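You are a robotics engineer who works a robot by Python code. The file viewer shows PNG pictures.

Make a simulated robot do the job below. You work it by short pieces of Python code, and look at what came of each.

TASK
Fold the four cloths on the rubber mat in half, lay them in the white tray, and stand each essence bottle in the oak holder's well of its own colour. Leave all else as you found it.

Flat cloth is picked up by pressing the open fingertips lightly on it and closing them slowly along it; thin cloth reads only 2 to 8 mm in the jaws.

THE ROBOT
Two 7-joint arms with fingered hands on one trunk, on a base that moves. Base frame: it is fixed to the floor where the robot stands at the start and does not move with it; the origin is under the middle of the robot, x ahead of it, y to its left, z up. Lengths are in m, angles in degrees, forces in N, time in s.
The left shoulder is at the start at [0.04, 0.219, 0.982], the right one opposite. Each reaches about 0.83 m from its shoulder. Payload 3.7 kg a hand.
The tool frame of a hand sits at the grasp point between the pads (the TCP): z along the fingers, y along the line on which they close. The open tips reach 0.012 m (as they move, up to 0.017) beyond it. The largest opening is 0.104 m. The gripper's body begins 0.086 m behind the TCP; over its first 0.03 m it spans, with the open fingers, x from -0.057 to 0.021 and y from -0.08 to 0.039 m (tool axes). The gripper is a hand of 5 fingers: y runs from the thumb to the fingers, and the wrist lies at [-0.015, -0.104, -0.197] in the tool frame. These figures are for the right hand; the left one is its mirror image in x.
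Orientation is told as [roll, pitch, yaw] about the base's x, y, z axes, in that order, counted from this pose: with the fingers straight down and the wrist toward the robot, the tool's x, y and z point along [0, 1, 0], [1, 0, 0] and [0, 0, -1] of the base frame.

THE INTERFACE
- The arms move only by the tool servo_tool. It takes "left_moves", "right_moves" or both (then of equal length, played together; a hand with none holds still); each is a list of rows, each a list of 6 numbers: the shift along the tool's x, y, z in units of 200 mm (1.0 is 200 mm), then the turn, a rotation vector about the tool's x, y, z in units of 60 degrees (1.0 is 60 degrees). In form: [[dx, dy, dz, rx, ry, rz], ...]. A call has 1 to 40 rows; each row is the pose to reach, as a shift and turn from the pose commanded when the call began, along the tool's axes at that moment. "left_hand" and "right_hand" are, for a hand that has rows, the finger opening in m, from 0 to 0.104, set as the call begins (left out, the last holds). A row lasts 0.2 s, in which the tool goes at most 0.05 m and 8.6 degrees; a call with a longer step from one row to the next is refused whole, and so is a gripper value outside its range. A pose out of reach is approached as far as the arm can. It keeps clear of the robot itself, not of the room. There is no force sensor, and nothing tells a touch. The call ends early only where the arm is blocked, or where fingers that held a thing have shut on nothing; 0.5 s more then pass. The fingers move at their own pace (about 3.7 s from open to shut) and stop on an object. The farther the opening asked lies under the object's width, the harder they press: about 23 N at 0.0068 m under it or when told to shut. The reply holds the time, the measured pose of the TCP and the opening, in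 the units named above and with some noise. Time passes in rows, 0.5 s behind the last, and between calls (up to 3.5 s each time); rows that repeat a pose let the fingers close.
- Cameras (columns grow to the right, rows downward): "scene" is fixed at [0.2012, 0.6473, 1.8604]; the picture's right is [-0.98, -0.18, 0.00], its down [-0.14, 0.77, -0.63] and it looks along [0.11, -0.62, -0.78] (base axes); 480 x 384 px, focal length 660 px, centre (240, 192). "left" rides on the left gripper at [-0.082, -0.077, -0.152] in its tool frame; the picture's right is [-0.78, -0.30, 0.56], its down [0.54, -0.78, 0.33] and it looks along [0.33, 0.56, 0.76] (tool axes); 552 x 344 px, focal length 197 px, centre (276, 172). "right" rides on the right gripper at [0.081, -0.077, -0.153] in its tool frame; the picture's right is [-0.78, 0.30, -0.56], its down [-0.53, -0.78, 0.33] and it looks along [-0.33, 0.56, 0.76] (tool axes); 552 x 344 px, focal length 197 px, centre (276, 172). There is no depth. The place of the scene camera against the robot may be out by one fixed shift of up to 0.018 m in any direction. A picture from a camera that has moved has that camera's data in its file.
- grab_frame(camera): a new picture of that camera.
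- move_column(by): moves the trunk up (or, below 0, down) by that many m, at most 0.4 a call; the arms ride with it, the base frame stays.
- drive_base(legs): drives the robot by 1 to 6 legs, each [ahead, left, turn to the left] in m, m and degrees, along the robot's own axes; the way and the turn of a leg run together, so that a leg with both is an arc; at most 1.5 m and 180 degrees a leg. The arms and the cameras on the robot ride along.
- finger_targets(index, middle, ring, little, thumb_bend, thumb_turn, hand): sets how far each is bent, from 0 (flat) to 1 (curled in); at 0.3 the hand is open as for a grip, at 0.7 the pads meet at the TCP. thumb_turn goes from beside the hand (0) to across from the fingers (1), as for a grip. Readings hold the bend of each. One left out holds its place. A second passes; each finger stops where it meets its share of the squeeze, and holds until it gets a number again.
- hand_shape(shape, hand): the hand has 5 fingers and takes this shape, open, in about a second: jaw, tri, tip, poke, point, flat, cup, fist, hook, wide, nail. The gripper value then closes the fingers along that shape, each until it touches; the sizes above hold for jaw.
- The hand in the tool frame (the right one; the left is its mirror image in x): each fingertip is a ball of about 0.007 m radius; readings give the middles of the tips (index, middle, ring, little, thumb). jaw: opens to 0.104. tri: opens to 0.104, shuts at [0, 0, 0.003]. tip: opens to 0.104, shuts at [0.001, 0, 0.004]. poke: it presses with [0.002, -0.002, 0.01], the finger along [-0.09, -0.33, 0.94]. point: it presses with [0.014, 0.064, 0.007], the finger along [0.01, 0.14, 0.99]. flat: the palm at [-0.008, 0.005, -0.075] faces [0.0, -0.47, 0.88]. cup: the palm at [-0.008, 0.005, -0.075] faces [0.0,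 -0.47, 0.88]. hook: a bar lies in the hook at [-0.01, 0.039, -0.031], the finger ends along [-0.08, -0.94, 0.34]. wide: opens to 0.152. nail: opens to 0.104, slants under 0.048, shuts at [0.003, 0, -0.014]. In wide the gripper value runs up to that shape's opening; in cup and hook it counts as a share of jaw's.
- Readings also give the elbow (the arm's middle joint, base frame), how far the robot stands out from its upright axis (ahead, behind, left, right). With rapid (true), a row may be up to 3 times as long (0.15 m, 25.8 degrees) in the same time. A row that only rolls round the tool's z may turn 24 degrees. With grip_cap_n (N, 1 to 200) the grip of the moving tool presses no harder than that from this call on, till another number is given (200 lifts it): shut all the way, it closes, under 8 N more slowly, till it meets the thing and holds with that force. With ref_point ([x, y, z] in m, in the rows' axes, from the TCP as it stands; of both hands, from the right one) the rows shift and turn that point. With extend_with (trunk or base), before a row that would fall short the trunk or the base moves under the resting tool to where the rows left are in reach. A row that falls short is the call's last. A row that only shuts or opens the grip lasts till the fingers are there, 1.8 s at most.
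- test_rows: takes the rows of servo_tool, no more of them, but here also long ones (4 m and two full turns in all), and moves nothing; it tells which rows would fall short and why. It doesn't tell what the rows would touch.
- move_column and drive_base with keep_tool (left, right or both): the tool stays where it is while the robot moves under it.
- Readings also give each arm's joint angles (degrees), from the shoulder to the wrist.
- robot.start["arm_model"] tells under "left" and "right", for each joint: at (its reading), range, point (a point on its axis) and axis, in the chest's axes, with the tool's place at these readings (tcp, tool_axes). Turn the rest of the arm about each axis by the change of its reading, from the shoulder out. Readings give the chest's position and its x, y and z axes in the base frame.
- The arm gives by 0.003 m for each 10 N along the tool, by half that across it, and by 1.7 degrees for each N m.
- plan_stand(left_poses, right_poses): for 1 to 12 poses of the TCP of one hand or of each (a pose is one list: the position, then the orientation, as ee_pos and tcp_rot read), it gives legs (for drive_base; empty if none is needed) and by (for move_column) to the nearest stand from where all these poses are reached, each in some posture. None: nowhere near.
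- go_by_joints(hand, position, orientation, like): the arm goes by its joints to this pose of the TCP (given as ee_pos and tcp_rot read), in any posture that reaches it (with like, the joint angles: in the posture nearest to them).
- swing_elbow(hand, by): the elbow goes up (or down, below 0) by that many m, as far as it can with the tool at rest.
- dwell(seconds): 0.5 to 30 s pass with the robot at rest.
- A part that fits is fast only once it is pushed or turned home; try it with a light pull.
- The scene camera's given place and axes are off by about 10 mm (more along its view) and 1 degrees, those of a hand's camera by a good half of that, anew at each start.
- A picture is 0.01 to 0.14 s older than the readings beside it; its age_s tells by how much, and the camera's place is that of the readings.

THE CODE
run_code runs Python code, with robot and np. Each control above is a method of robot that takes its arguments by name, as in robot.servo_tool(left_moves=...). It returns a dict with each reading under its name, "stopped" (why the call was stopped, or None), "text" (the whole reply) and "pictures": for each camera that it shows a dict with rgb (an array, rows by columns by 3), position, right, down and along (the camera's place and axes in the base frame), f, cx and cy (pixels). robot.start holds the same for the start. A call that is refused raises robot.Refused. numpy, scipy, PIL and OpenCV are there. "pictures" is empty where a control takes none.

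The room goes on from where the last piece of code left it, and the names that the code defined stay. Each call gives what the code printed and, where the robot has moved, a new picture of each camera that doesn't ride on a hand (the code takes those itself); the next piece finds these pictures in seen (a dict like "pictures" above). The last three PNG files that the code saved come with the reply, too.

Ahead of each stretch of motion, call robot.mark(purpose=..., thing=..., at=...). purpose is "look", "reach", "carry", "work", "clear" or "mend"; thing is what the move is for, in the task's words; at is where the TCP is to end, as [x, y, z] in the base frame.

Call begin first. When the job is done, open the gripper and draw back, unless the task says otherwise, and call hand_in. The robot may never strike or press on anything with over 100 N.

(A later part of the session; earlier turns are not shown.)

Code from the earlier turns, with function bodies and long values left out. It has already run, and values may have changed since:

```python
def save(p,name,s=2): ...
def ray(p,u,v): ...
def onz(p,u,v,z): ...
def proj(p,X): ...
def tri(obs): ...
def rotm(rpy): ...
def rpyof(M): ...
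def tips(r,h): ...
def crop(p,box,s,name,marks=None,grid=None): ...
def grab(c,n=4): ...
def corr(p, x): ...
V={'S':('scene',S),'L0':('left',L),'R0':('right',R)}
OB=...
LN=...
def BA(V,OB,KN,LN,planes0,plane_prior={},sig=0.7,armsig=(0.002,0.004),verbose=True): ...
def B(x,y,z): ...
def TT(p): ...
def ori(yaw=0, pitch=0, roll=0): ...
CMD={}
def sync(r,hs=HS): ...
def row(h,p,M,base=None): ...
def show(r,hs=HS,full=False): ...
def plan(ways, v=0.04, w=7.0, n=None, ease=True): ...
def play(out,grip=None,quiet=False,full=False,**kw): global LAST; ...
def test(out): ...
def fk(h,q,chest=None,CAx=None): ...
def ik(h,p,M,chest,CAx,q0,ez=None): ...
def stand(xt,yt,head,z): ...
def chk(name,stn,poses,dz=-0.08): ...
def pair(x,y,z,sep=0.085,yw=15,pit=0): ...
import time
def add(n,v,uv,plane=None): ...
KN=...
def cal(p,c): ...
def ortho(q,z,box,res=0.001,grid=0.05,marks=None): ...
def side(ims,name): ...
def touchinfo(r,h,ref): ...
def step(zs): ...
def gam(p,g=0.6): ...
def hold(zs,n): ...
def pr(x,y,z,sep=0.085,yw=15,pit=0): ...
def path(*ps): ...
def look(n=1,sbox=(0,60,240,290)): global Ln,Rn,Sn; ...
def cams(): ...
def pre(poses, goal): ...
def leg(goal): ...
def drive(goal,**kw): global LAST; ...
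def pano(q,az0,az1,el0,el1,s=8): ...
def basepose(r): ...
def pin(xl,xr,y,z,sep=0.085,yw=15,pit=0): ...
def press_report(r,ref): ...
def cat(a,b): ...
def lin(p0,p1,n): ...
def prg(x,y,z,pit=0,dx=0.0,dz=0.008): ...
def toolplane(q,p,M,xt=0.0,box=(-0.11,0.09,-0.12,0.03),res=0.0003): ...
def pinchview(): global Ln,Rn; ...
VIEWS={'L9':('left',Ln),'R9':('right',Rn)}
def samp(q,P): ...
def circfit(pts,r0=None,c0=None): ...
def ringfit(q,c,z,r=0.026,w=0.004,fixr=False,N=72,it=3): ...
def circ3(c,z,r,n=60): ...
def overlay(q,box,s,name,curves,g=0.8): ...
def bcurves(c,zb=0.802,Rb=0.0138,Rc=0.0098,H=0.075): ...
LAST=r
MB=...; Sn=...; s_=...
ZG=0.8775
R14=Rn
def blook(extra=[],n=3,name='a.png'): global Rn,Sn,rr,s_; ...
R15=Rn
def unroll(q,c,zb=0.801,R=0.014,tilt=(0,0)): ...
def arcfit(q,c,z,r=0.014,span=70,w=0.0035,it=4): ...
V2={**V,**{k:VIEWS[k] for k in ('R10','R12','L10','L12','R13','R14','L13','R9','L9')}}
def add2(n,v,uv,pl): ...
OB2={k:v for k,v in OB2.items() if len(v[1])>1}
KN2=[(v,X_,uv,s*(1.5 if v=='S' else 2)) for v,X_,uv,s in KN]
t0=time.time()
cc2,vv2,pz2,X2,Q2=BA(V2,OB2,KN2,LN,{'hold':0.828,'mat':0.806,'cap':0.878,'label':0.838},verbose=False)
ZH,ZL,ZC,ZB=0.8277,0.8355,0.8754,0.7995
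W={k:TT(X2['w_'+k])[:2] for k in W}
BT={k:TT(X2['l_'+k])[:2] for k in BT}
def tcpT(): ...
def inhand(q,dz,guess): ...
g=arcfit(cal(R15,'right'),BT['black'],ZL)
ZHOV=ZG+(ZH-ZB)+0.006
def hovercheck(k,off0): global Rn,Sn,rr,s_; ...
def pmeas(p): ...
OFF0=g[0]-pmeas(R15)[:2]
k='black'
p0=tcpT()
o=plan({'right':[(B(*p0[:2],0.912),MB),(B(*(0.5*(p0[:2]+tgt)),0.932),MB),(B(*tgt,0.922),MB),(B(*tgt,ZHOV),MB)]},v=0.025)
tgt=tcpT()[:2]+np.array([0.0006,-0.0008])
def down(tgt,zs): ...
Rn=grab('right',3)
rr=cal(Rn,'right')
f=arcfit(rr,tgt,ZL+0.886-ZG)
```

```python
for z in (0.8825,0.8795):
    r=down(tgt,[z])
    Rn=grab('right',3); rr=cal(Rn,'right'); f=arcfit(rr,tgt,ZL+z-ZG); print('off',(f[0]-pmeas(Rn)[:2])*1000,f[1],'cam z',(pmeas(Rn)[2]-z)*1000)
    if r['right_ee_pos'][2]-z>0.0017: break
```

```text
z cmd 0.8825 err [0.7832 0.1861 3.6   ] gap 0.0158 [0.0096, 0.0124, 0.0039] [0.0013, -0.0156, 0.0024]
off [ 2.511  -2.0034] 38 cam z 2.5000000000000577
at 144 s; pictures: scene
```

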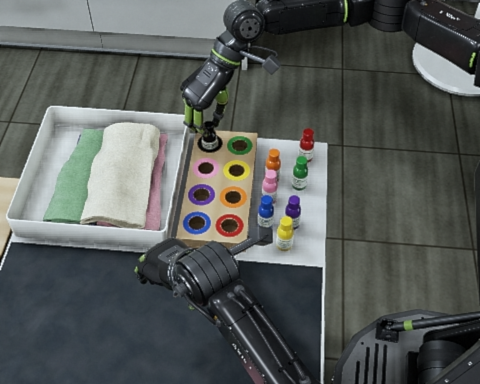

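```python
ZS=0.8850
GB=np.array([0.0003,0.0008])   # TCP minus bottle centre that gave a centred grip
def release_and_reach(prev,k):
    p0=tcpT()
    robot.mark(purpose='clear',thing=prev+' essence bottle',at=list(B(*p0[:2],0.915)))
    r=play({'right':[(B(*p0[:2],ZS+0.0005),MB)]*2},{'right':0.04},quiet=True)
    tg=BT[k]+GB
    robot.mark(purpose='reach',thing=k+' essence bottle',at=list(B(*tg,ZG)))
    u=(tg-p0[:2]); u/=np.linalg.norm(u)
    o=plan({'right':[(B(*p0[:2],0.908),MB),(B(*(p0[:2]+0.03*u),0.925),MB),(B(*(tg-0.03*u),0.922),MB),(B(*tg,0.902),MB),(B(*tg,ZG),MB)]},v=0.028)
    r=play(o,quiet=True); print('at',k,'err',(TT(np.array(r['right_ee_pos']))-tcpT())*1000,'gap',r['right_finger_gap'],'elbow',TT(r['right_elbow']),r['right_joint angles'])
    Rp=grab('right',3); f=arcfit(cal(Rp,'right'),BT[k],ZL); off=f[0]-pmeas(Rp)[:2]; print('before grip: off',off*1000,f[1])
    return off,r
def grip_and_carry(k,via=None):
    r=play({'right':[CMD['right']]*4},{'right':0.0},grip_cap_n=10,quiet=True)
    Rp=grab('right',3); f=arcfit(cal(Rp,'right'),BT[k],ZL); off0=f[0]-pmeas(Rp)[:2]
    print('gripped gap',r['right_finger_gap'],[r['right_fingertips'][i] for i in (0,1,4)],'off',off0*1000,f[1])
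    blook(bcurves(f[0],ZB,0.014,0.0103,0.076),name='b.png')
    if not (0.011<r['right_finger_gap']<0.022) or np.linalg.norm(off0-OFF0)>0.003: print('GRIP NOT AS EXPECTED'); return None,None
    p0=tcpT(); tgt=W[k]+np.array([0.0009,0.0])-(off0-OFF0)+np.array([0.0003,0.0])
    mid=0.5*(p0[:2]+tgt) if via is None else np.array(via)
    robot.mark(purpose='carry',thing=k+' essence bottle',at=list(B(*tgt,ZS)))
    o=plan({'right':[(B(*p0[:2],0.912),MB),(B(*mid,0.932),MB),(B(*tgt,0.922),MB),(B(*tgt,ZHOV),MB)]},v=0.026)
    r=play(o,quiet=True); print('hover gap',r['right_finger_gap'],'elbow',TT(r['right_elbow']))
    return hovercheck(k,off0),off0
def insert(k,e):
    tgt=tcpT()[:2]-0.85*e
    r=down(tgt,[0.908,0.903,0.897,0.891,0.887,ZS])
    Rn=grab('right',3); f=arcfit(cal(Rn,'right'),tgt,ZL+ZS+0.001-ZG); print('seated off',(f[0]-pmeas(Rn)[:2])*1000,f[1])
    return r['right_ee_pos'][2]-ZS
off,r=release_and_reach('black','pink')
if np.linalg.norm(off-OFF0)<0.003 and not r['stopped']:
    e,off0=grip_and_carry('pink')
else: blook(bcurves(BT['pink'],ZB,0.014,0.0103,0.076))
```

```text
at pink err [ 1.6724  0.5311 -0.9   ] gap 0.0407 elbow [ 0.0217 -0.5086  1.0789] [83.7, 52.4, -87.3, 114.5, 76.6, -53.2, 14.4]
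before grip: off [-0.8987 -2.045 ] 41
gripped gap 0.0151 [[0.0089, 0.013, 0.0036], [-0.0089, 0.0119, 0.0046], [-0.0003, -0.0173, 0.0031]] off [-1.0008 -1.2559] 41
hover gap 0.0151 elbow [ 0.0766 -0.4598  1.0859]
label [ 0.4007 -0.2397] 39 off now [-0.0961 -2.1494] was [-1.0008 -1.2559] | well [ 0.3978 -0.2384] 38 | base-well mm [ 3.9561 -2.1889] | scene label-well (array([ 2.5034, -1.4539]), 39)
at 153 s; pictures: scene, b.png, a.png
```

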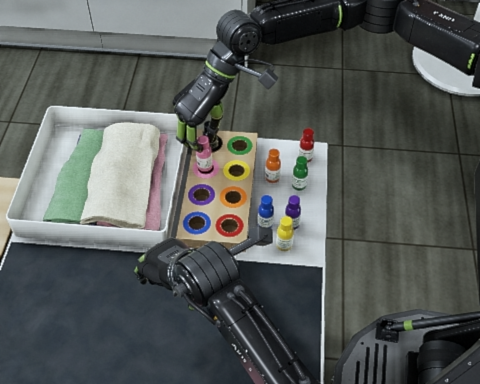

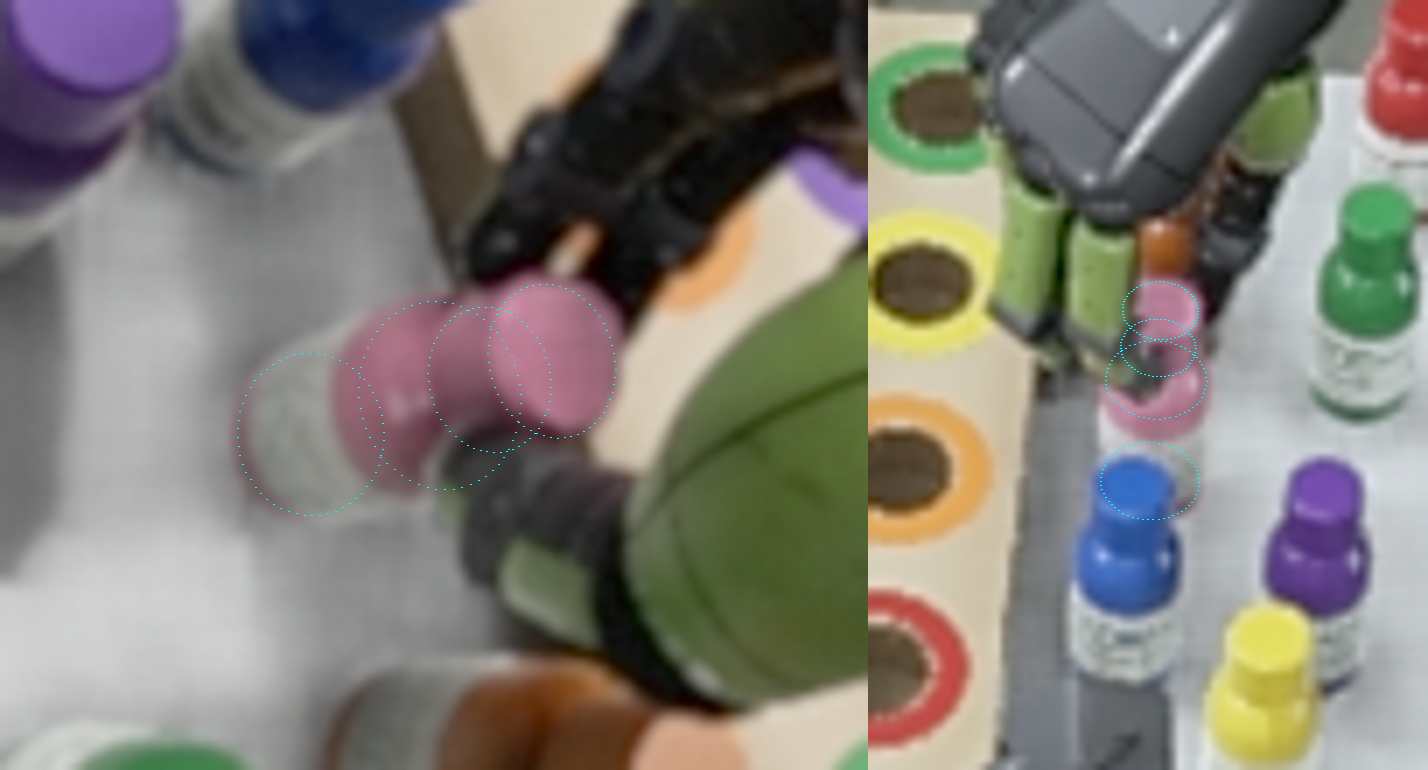

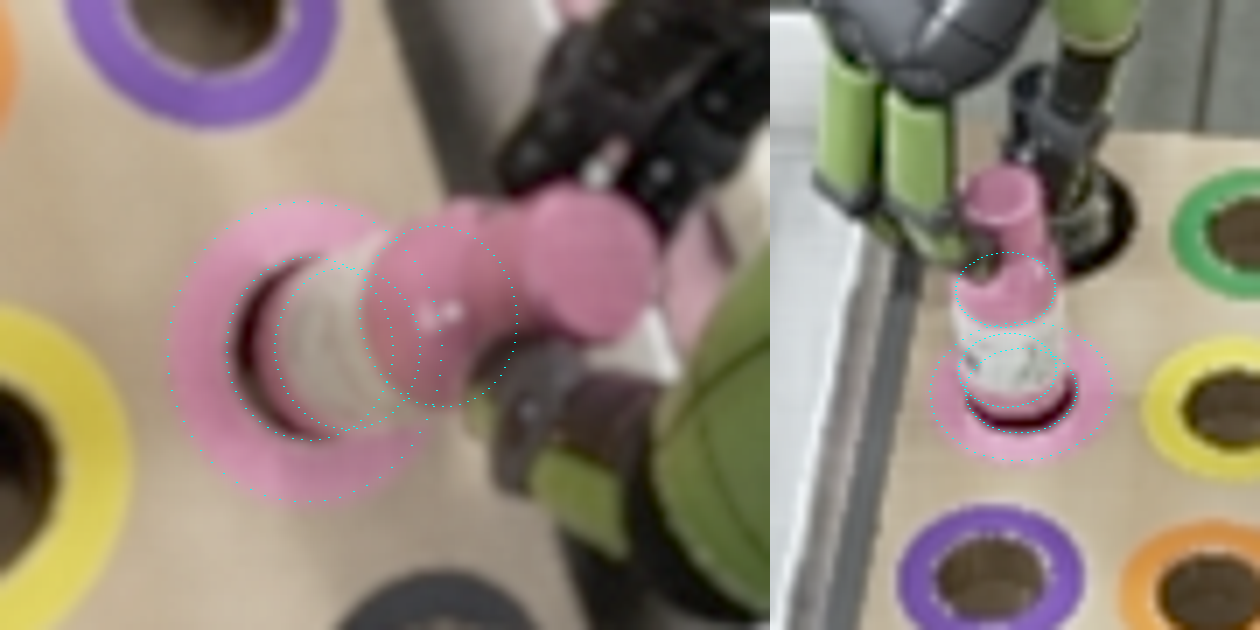

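```python
print(e,off0,tcpT())
```

```text
[ 0.004  -0.0022] [-0.001  -0.0013] [ 0.3999 -0.2381  0.9117]
at 153 s; pictures: none, as the robot has not moved
```

```python
robot.mark(purpose='carry',thing='pink essence bottle',at=list(B(*(tcpT()[:2]-0.85*np.array([0.0027,-0.0016])),ZS)))
dz=insert('pink',np.array([0.0027,-0.0016])); print('dz',dz)
blook([circ3(W['pink'],ZH,0.0262),circ3(W['pink'],ZH,0.016)])
```

```text
z cmd 0.8850 err [ 1.7361 -0.9067  0.6   ] gap 0.0151 [0.0084, 0.0121, 0.0042] [-0.0003, -0.0173, 0.0031]
seated off [-0.4109 -2.393 ] 36
dz 0.0006000000000000449
at 155 s; pictures: scene, a.png
```

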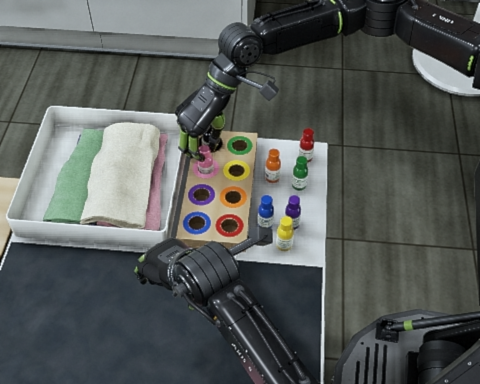

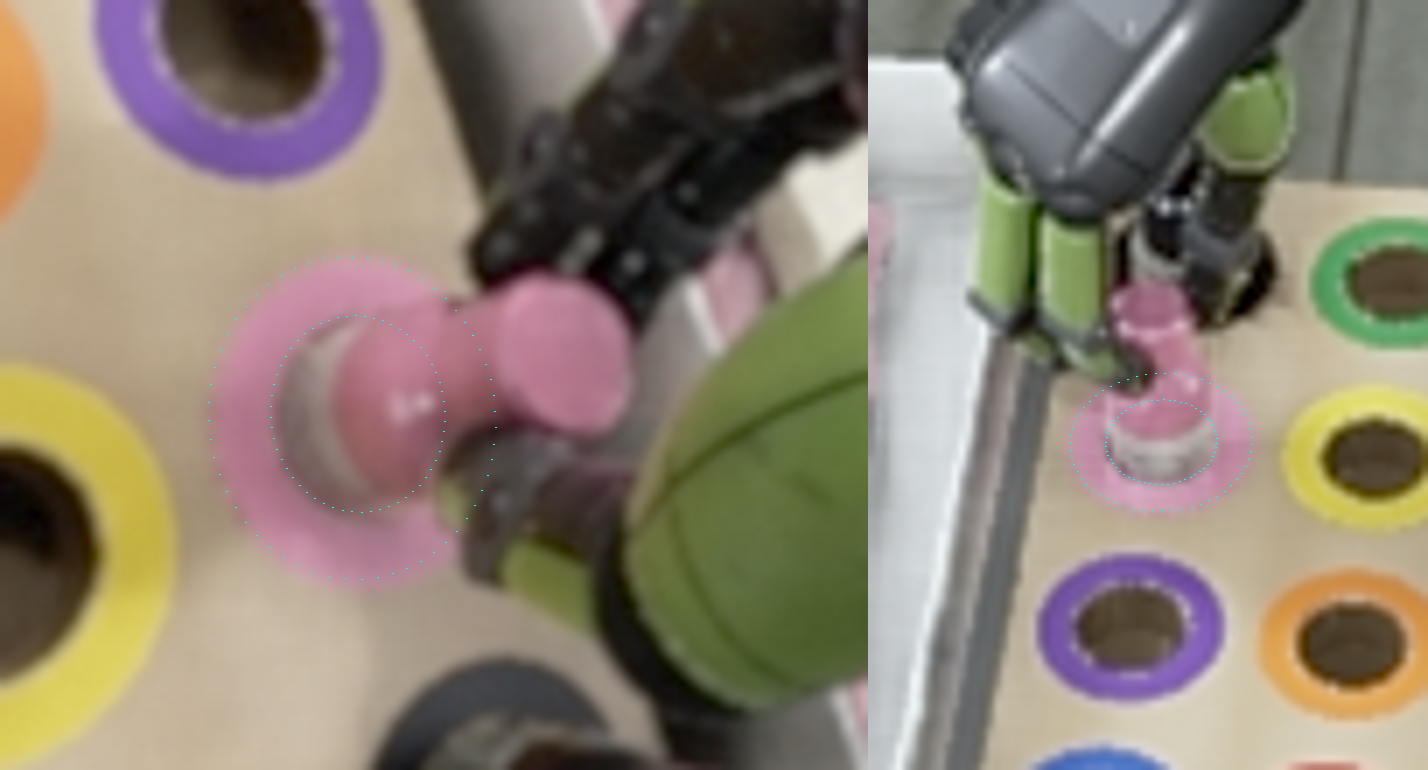

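```python
def grip_and_carry(k,via=None):
    r=play({'right':[CMD['right']]*4},{'right':0.0},grip_cap_n=10,quiet=True)
    Rp=grab('right',3); f=arcfit(cal(Rp,'right'),BT[k],ZL); off0=f[0]-pmeas(Rp)[:2]
    print('gripped gap',r['right_finger_gap'],[r['right_fingertips'][i] for i in (0,1,4)],'off',off0*1000,f[1])
    blook(bcurves(f[0],ZB,0.014,0.0103,0.076),name='b.png')
    if not (0.011<r['right_finger_gap']<0.022) or np.linalg.norm(off0-OFF0)>0.003: print('GRIP NOT AS EXPECTED'); return None,None
    p0=tcpT(); tgt=W[k]+np.array([0.0,0.0005])-0.6*(off0-OFF0)
    mid=0.5*(p0[:2]+tgt) if via is None else np.array(via)
    robot.mark(purpose='carry',thing=k+' essence bottle',at=list(B(*tgt,ZS)))
    o=plan({'right':[(B(*p0[:2],0.912),MB),(B(*mid,0.932),MB),(B(*tgt,0.922),MB),(B(*tgt,ZHOV),MB)]},v=0.026)
    r=play(o,quiet=True); print('hover gap',r['right_finger_gap'],'elbow',TT(r['right_elbow']))
    return hovercheck(k,off0),off0
off,r=release_and_reach('pink','blue')
if np.linalg.norm(off-OFF0)<0.003 and not r['stopped']: e,off0=grip_and_carry('blue')
else: blook()
```

```text
at blue err [ 2.1035  0.9018 -0.5   ] gap 0.0407 elbow [ 0.0643 -0.4727  1.079 ] [85.0, 42.3, -88.8, 113.4, 70.4, -55.1, 25.3]
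before grip: off [-0.952  -2.3974] 41
gripped gap 0.0151 [[0.008, 0.0121, 0.0027], [-0.0088, 0.0132, 0.0043], [0.0002, -0.0179, 0.0026]] off [-0.6707 -2.7527] 41
hover gap 0.0148 elbow [ 0.1238 -0.3903  1.0948]
label [ 0.3991 -0.1021] 41 off now [-0.1637 -2.7855] was [-0.6707 -2.7527] | well [ 0.3994 -0.1026] 55 | base-well mm [0.2058 0.4268] | scene label-well (array([0.4918, 0.1976]), 39)
at 164 s; pictures: scene, b.png, a.png
```

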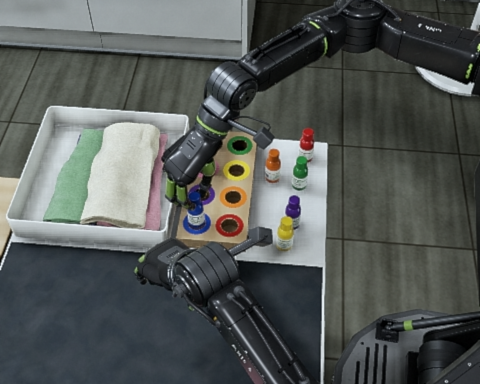

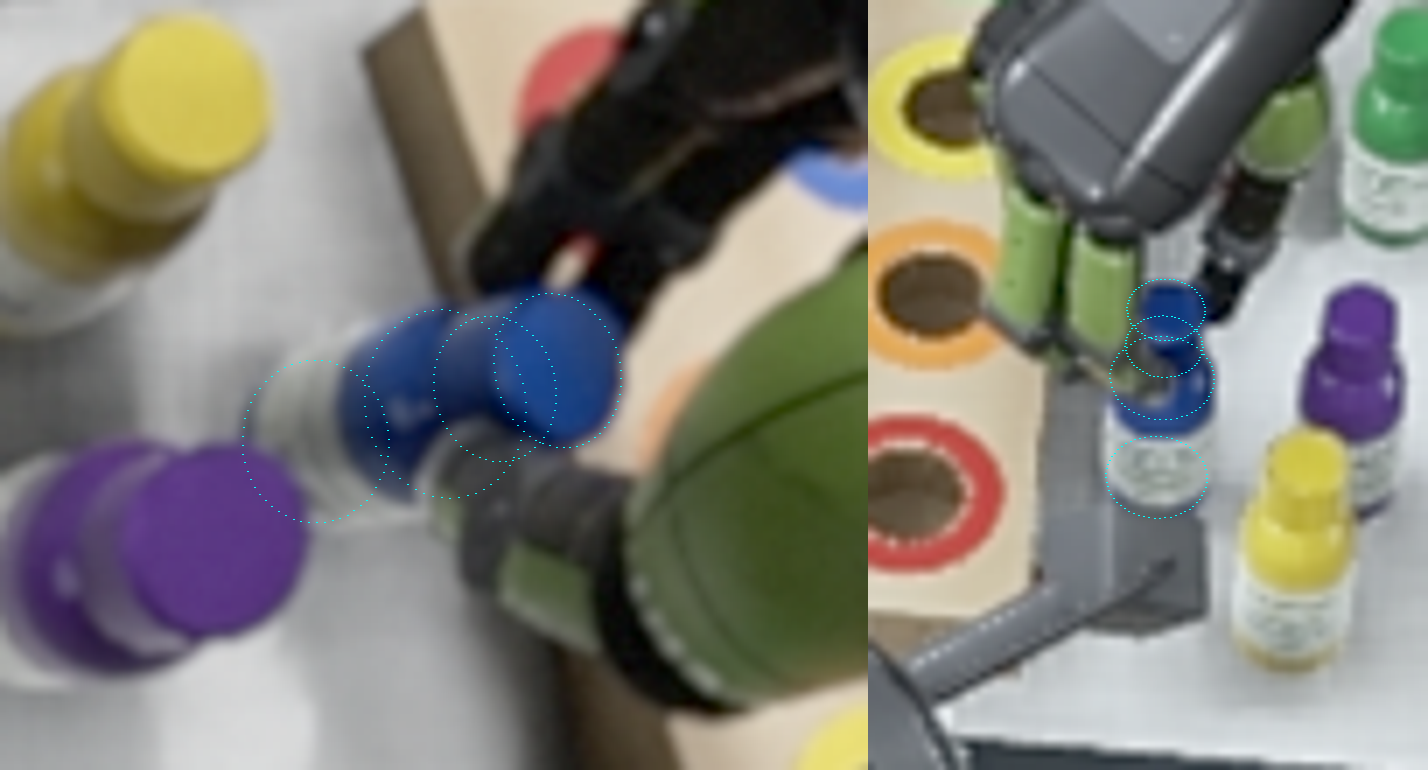

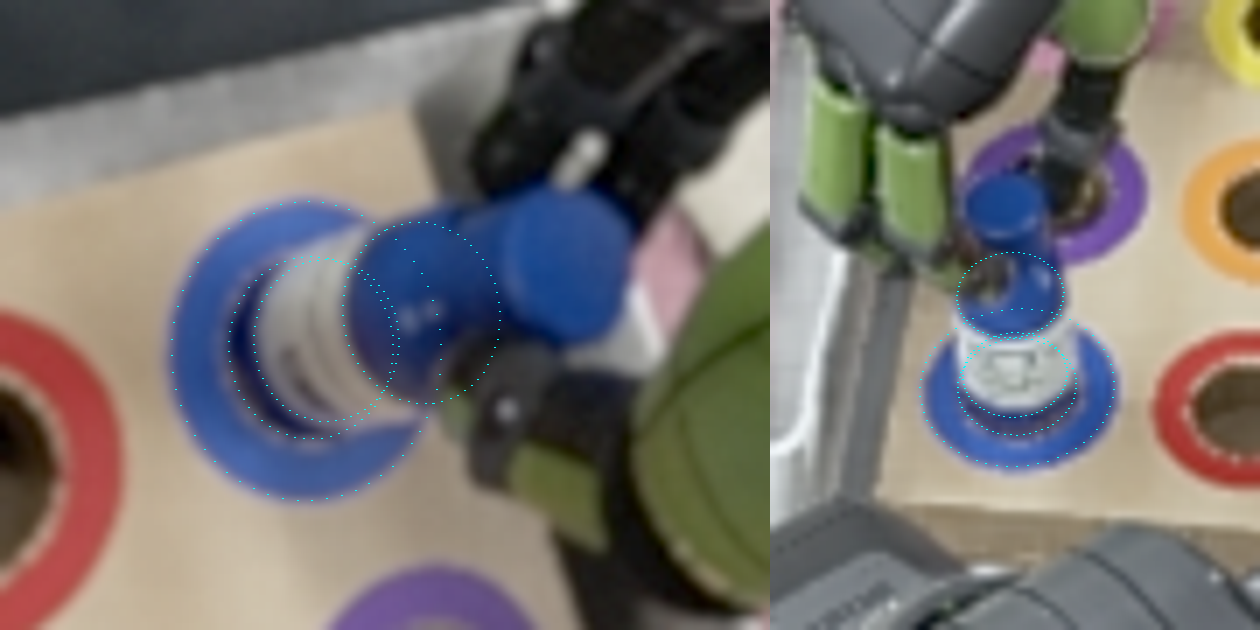

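```python
dz=insert('blue',e); print('dz',dz)
if dz<0.002:
    off,r=release_and_reach('blue','yellow')
    if np.linalg.norm(off-OFF0)<0.003 and not r['stopped']: e,off0=grip_and_carry('yellow',via=(0.30,-0.135))
    else: blook()
else: blook()
```

```text
z cmd 0.8850 err [2.0266 0.1866 0.5   ] gap 0.0148 [0.0091, 0.0119, 0.0041] [-0.0012, -0.0181, 0.0029]
seated off [ 0.2313 -2.81  ] 41
dz 0.0004999999999999449
at yellow err [ 2.7502  0.0279 -1.4   ] gap 0.041 elbow [ 0.0836 -0.4515  1.0829] [85.7, 37.1, -91.0, 120.1, 62.5, -58.2, 39.3]
before grip: off [-1.7627 -1.5556] 37
gripped gap 0.0151 [[0.0085, 0.0128, 0.0036], [-0.0097, 0.0118, 0.0036], [0.0008, -0.0163, 0.0027]] off [-0.594  -0.8524] 35
hover gap 0.0151 elbow [ 0.0366 -0.4979  1.091 ]
label [ 0.3375 -0.238 ] 41 off now [ 0.9623 -1.4361] was [-0.594  -0.8524] | well [ 0.3361 -0.2381] 51 | base-well mm [ 3.0463 -0.6069] | scene label-well (array([ 0.7145, -2.1066]), 40)
at 176 s; pictures: scene, b.png, a.png
```

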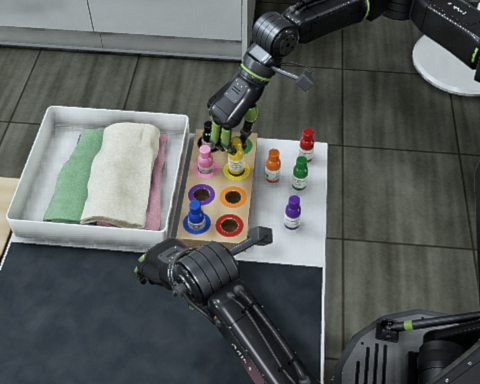

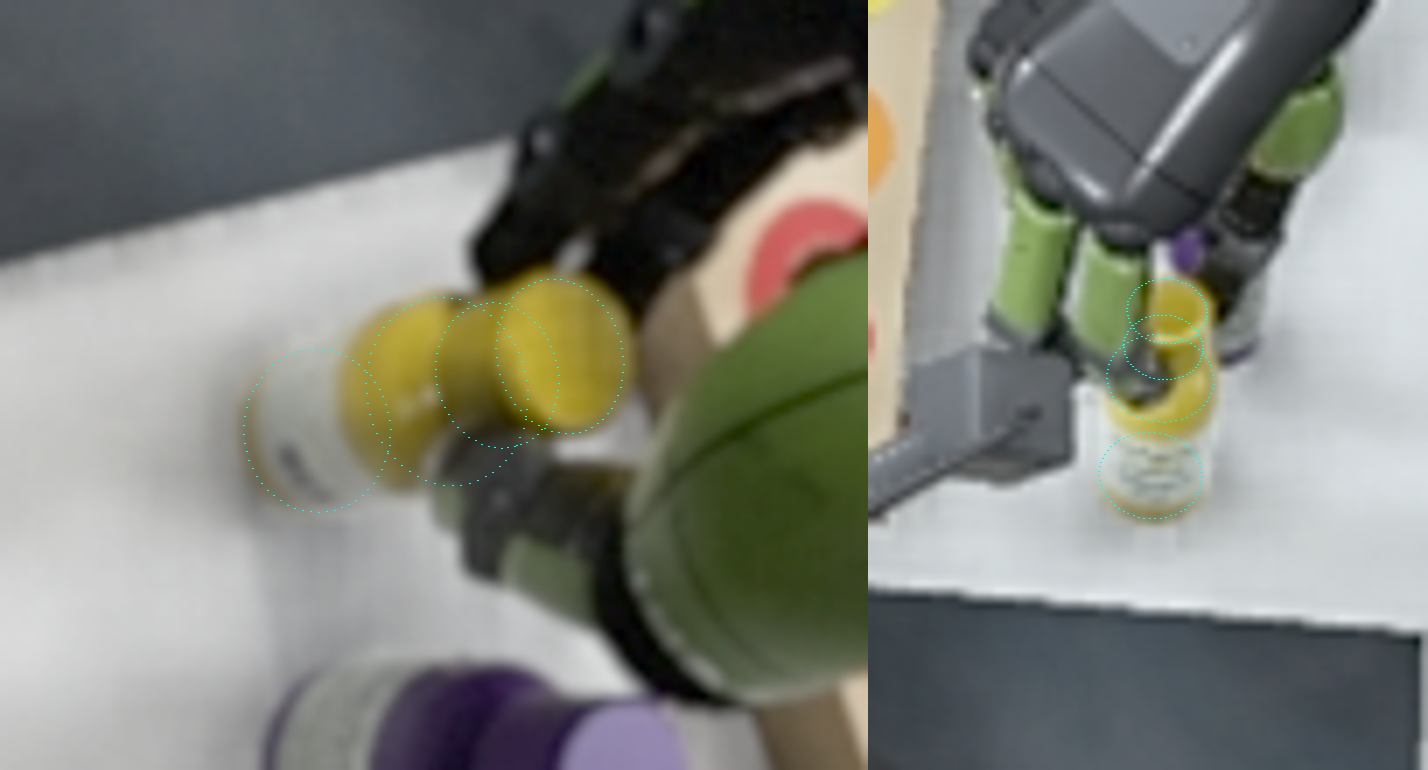

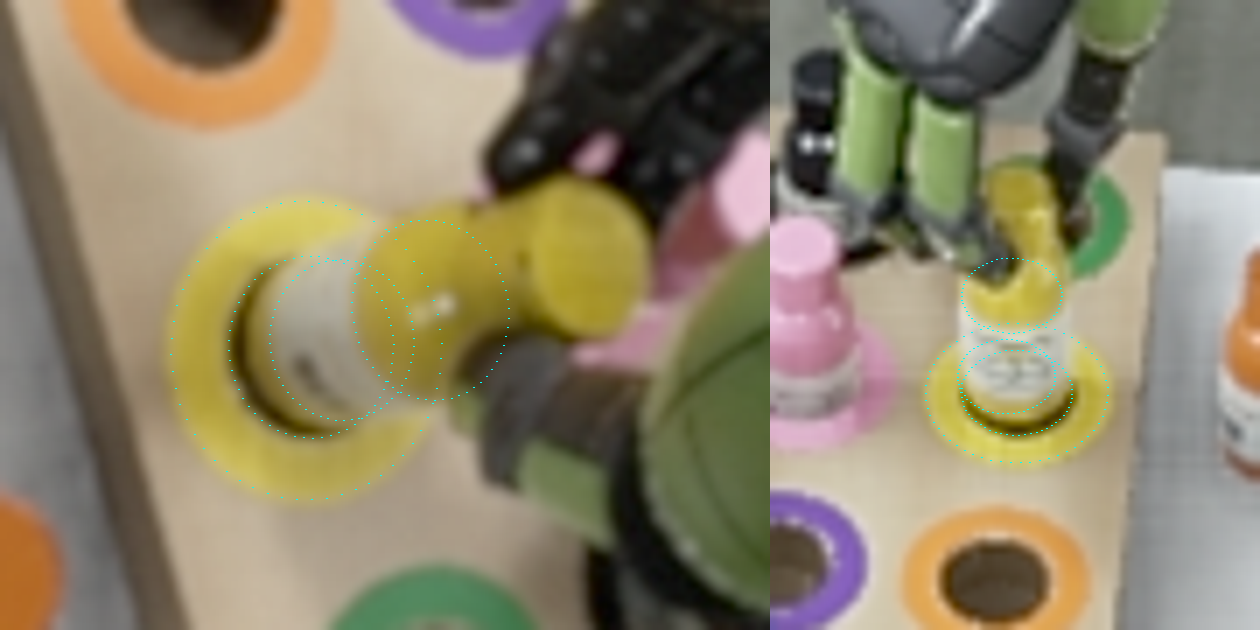

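```python
dz=insert('yellow',np.array([0.0012,-0.0006])); print('dz',dz)
if dz<0.002:
    off,r=release_and_reach('yellow','purple')
    if np.linalg.norm(off-OFF0)<0.003 and not r['stopped']: e,off0=grip_and_carry('purple')
    else: blook()
else: blook()
```

```text
z cmd 0.8850 err [ 1.9756 -0.587  -0.4   ] gap 0.0148 [0.0078, 0.0125, 0.0028] [-0.0021, -0.0163, 0.0026]
seated off [ 0.3627 -2.0404] 40
dz -0.00039999999999995595
at purple err [ 2.3668  0.405  -1.4   ] gap 0.0403 elbow [ 0.0444 -0.4917  1.08  ] [84.4, 47.3, -89.3, 124.8, 65.5, -56.9, 32.8]
before grip: off [-1.4695 -1.5517] 41
gripped gap 0.014 [[0.0091, 0.0129, 0.004], [-0.0088, 0.012, 0.004], [-0.0002, -0.0166, 0.0029]] off [-0.8035 -1.3882] 41
hover gap 0.0148 elbow [ 0.0997 -0.4308  1.091 ]
label [ 0.3996 -0.1694] 41 off now [ 0.2128 -1.2081] was [-0.8035 -1.3882] | well [ 0.3991 -0.1707] 53 | base-well mm [1.6983 1.4215] | scene label-well (array([0.9526, 0.5553]), 41)
at 187 s; pictures: scene, b.png, a.png
```

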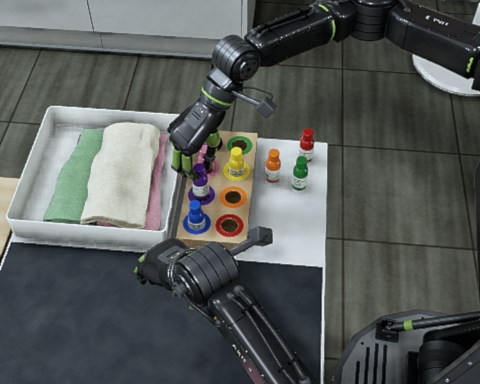

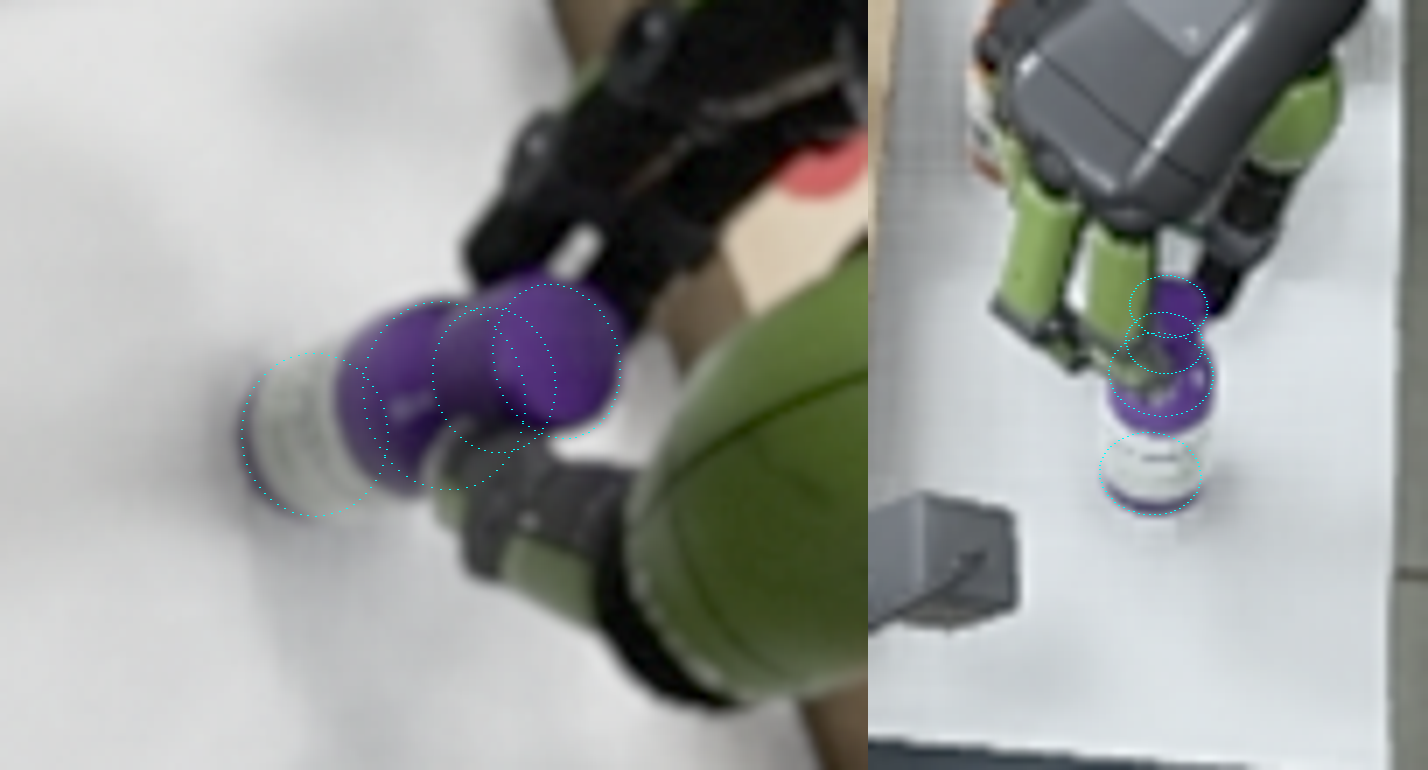

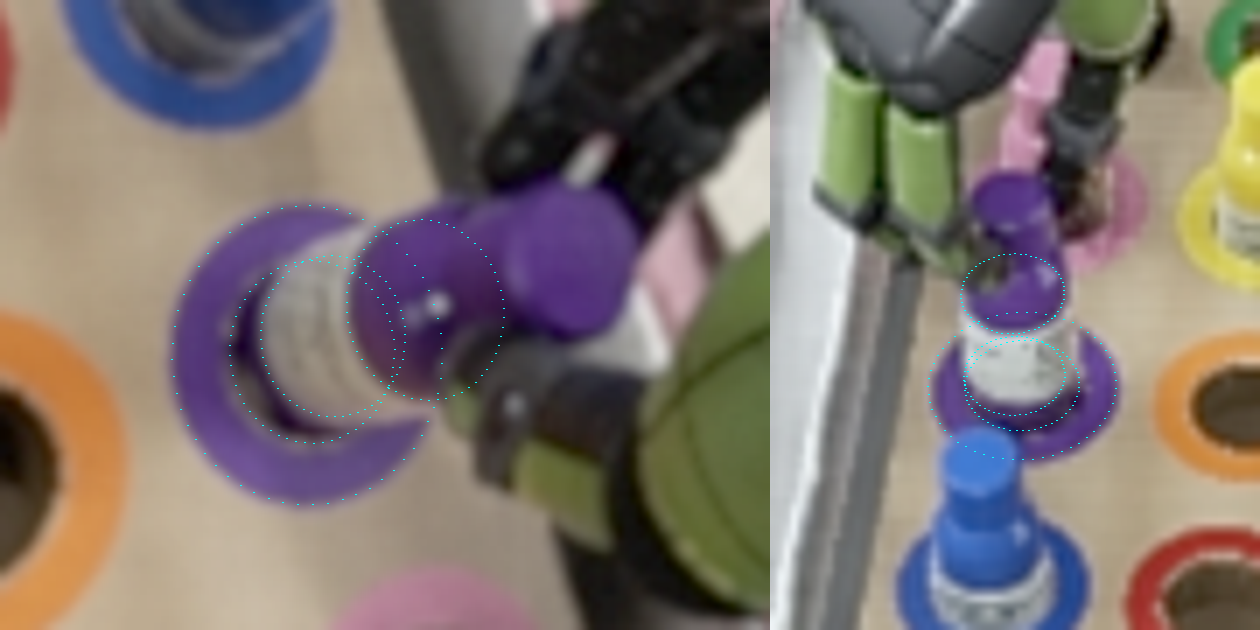

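```python
dz=insert('purple',np.array([0.0008,0.0009])); print('dz',dz)
if dz<0.002:
    off,r=release_and_reach('purple','orange')
    if np.linalg.norm(off-OFF0)<0.003 and not r['stopped']: e,off0=grip_and_carry('orange',via=(0.29,-0.20))
    else: blook()
else: blook()
```

```text
z cmd 0.8850 err [ 2.4323 -0.7204  0.6   ] gap 0.0148 [0.0091, 0.0129, 0.004] [-0.0002, -0.0166, 0.0029]
seated off [-0.2058 -1.4548] 39
dz 0.0006000000000000449
at orange err [1.7919 0.5622 0.    ] gap 0.04 elbow [-0.0158 -0.5323  1.082 ] [82.4, 60.4, -85.9, 113.2, 83.4, -51.9, 2.8]
before grip: off [-0.9109 -2.1415] 41
gripped gap 0.0151 [[0.0092, 0.014, 0.0038], [-0.009, 0.0145, 0.0048], [0.0003, -0.015, 0.0034]] off [ 0.4066 -0.6266] 41
hover gap 0.0151 elbow [ 0.0709 -0.4673  1.0929]
label [ 0.3372 -0.1689] 41 off now [ 0.293  -0.4531] was [ 0.4066 -0.6266] | well [ 0.3365 -0.1701] 55 | base-well mm [0.5217 1.4665] | scene label-well (array([1.0189, 0.2682]), 41)
at 198 s; pictures: scene, b.png, a.png
```

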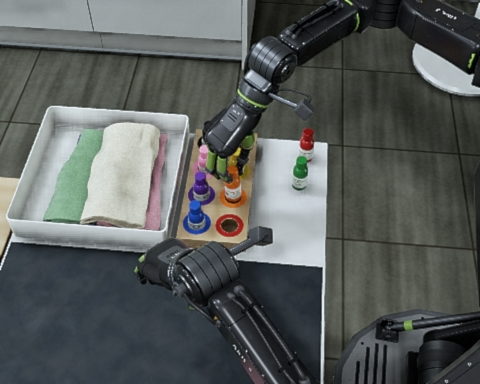

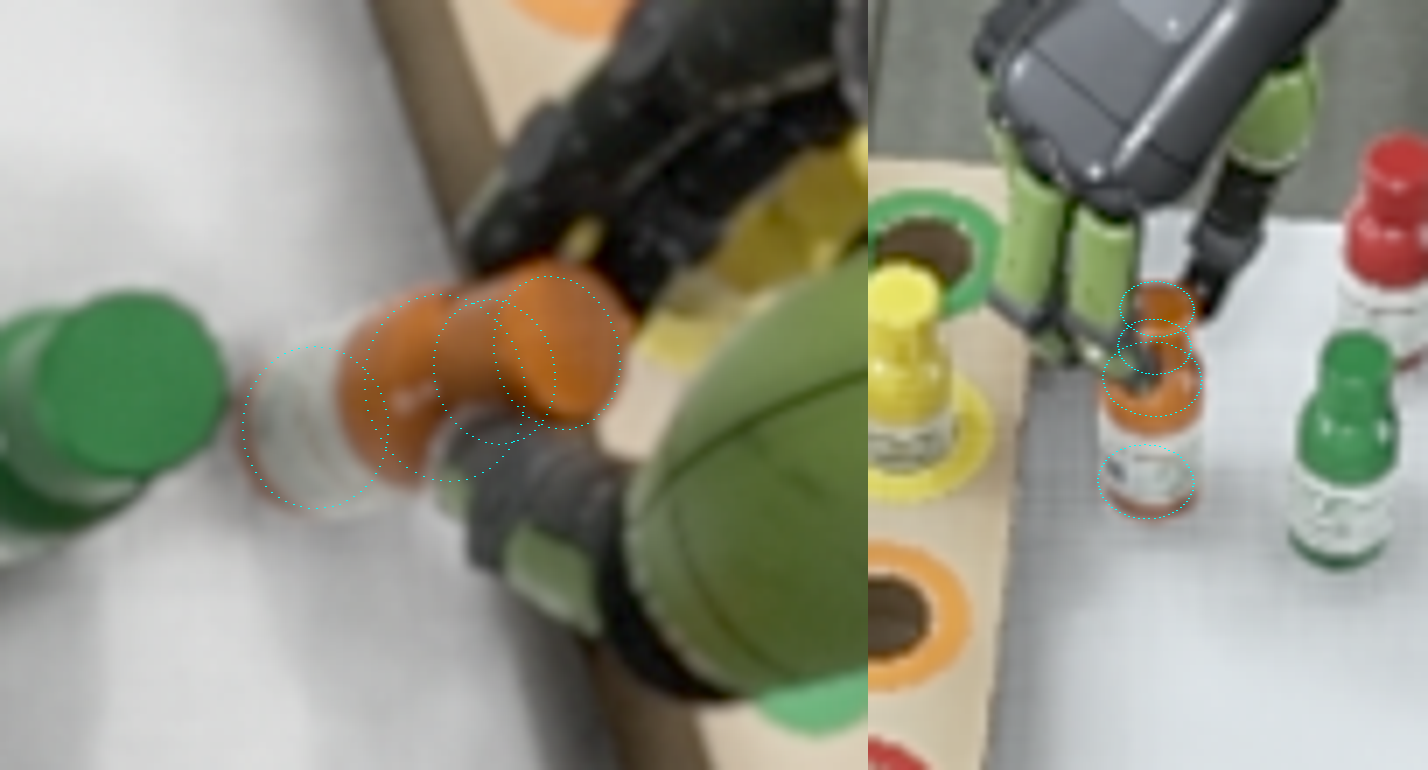

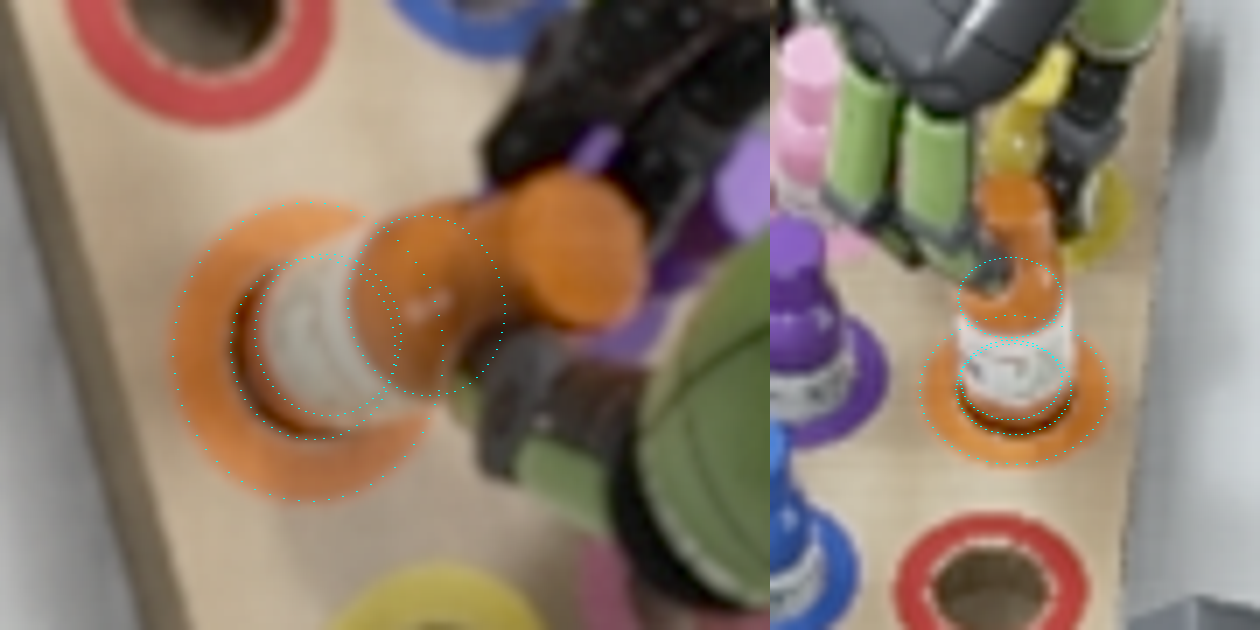

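```python
dz=insert('orange',np.array([0.0004,0.0006])); print('dz',dz)
if dz<0.002:
    off,r=release_and_reach('orange','green')
    if np.linalg.norm(off-OFF0)<0.003 and not r['stopped']: e,off0=grip_and_carry('green')
    else: blook()
else: blook()
```

```text
z cmd 0.8850 err [ 1.9855 -0.2487  0.4   ] gap 0.0151 [0.0092, 0.014, 0.0038] [0.0003, -0.015, 0.0034]
seated off [ 0.3498 -0.4714] 41
dz 0.00039999999999995595
at green err [ 1.824   0.0585 -0.4   ] gap 0.0407 elbow [-0.0424 -0.5446  1.0852] [83.6, 65.8, -88.1, 126.0, 77.6, -51.8, 12.4]
before grip: off [-0.6864 -1.2074] 41
gripped gap 0.0126 [[0.0084, 0.0131, 0.0039], [-0.0083, 0.0131, 0.0038], [-0.0004, -0.0159, 0.0025]] off [ 0.2681 -1.2235] 41
hover gap 0.013 elbow [ 0.0065 -0.5202  1.0899]
label [ 0.3346 -0.3062] 41 off now [ 0.1499 -1.5634] was [ 0.2681 -1.2235] | well [ 0.3359 -0.3064] 54 | base-well mm [-1.4643 -0.1667] | scene label-well (array([-1.133 , -0.8982]), 41)
at 209 s; pictures: scene, b.png, a.png
```

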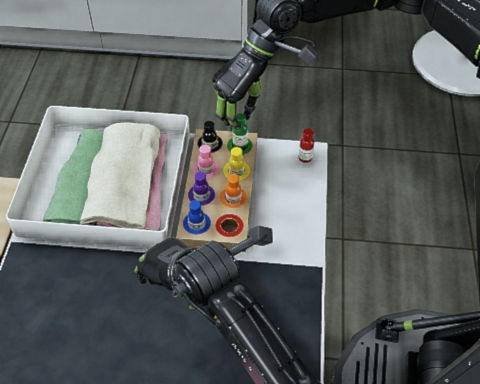

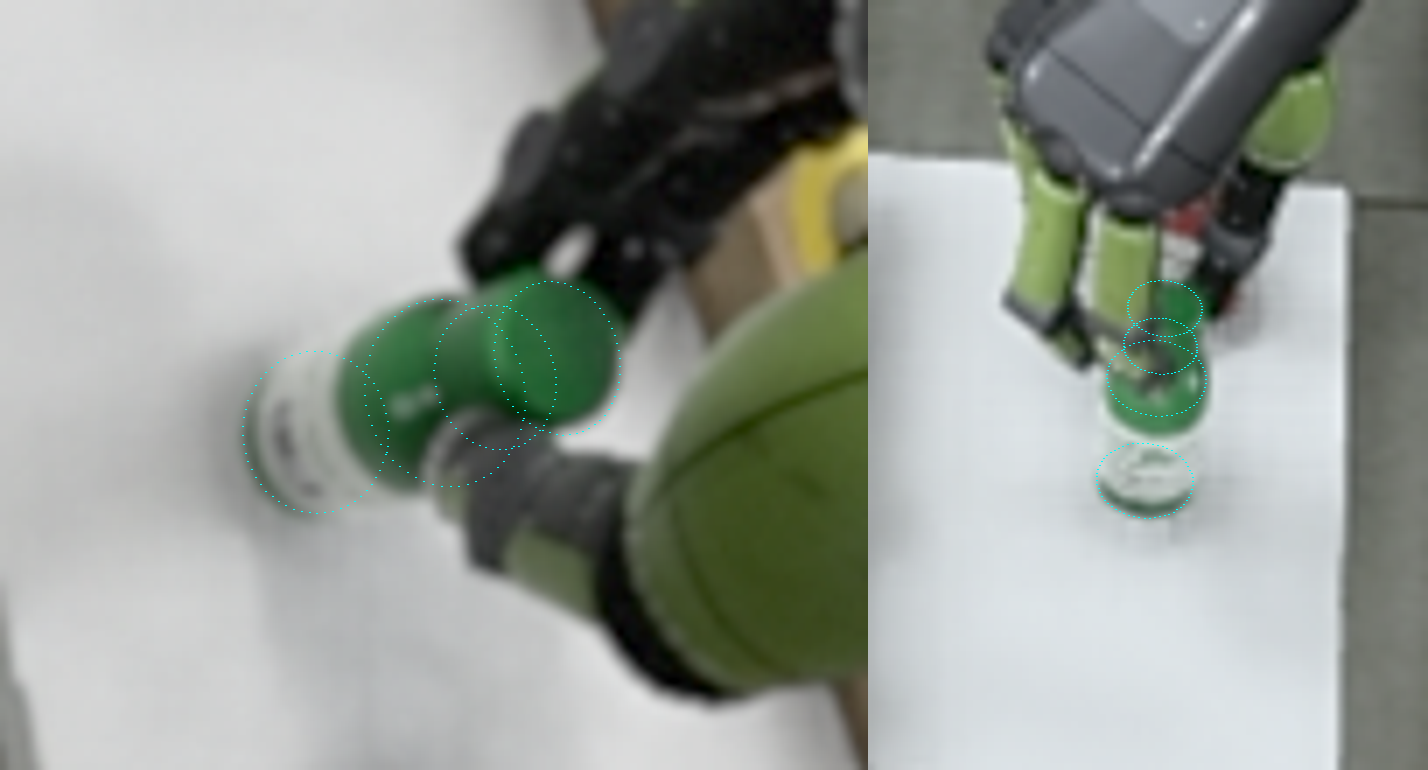

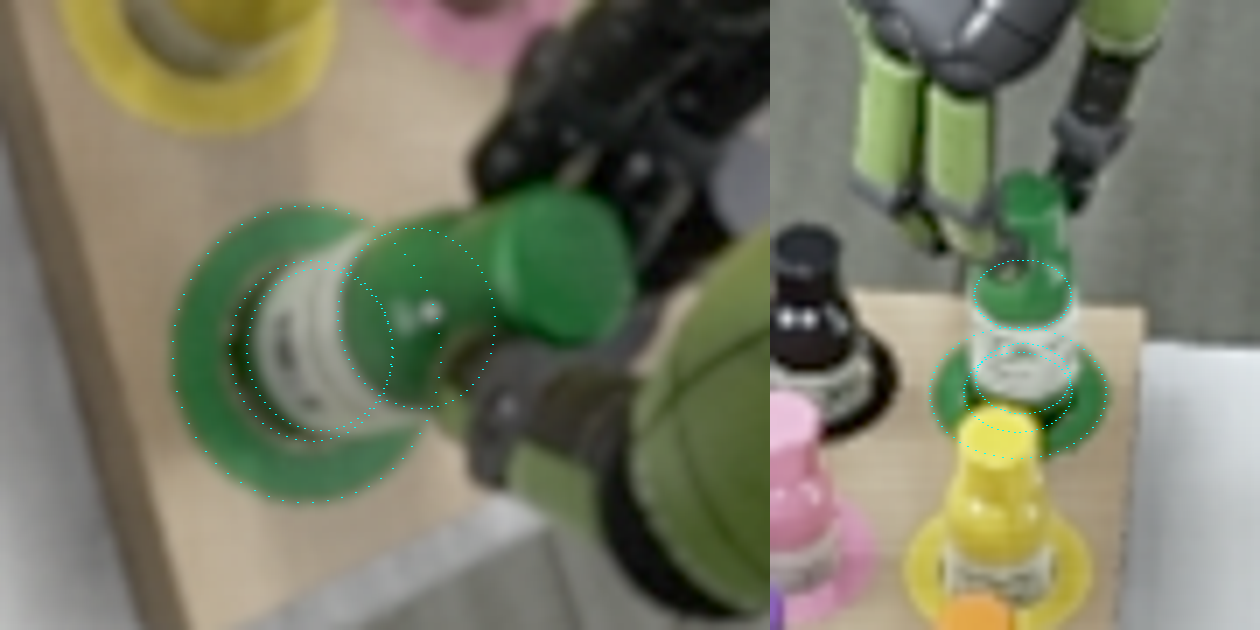

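```python
dz=insert('green',np.array([-0.0013,-0.0003])); print('dz',dz)
if dz<0.002:
    off,r=release_and_reach('green','red')
    if np.linalg.norm(off-OFF0)<0.003 and not r['stopped']: e,off0=grip_and_carry('red',via=(0.27,-0.15))
    else: blook()
else: blook()
```

```text
z cmd 0.8850 err [ 1.1009 -0.1268  0.7   ] gap 0.013 [0.0084, 0.0131, 0.0039] [0.0004, -0.0166, 0.0031]
seated off [-0.2051 -1.3636] 41
dz 0.0007000000000000339
at red err [0.6857 0.6351 0.1   ] gap 0.0392 elbow [-0.1066 -0.5631  1.0922] [81.6, 77.8, -86.4, 123.1, 89.5, -50.0, -6.6]
before grip: off [ 0.8594 -2.0497] 39
gripped gap 0.014 [[0.0084, 0.0132, 0.0041], [-0.0081, 0.0137, 0.0053], [0.0, -0.015, 0.0022]] off [ 1.3359 -1.0567] 35
hover gap 0.013 elbow [ 0.102  -0.4272  1.0951]
label [ 0.3363 -0.1015] 41 off now [-0.0767 -0.2232] was [ 1.3359 -1.0567] | well [ 0.3372 -0.102 ] 53 | base-well mm [-2.456   1.3591] | scene label-well (array([0.2398, 1.173 ]), 41)
at 220 s; pictures: scene, b.png, a.png
```

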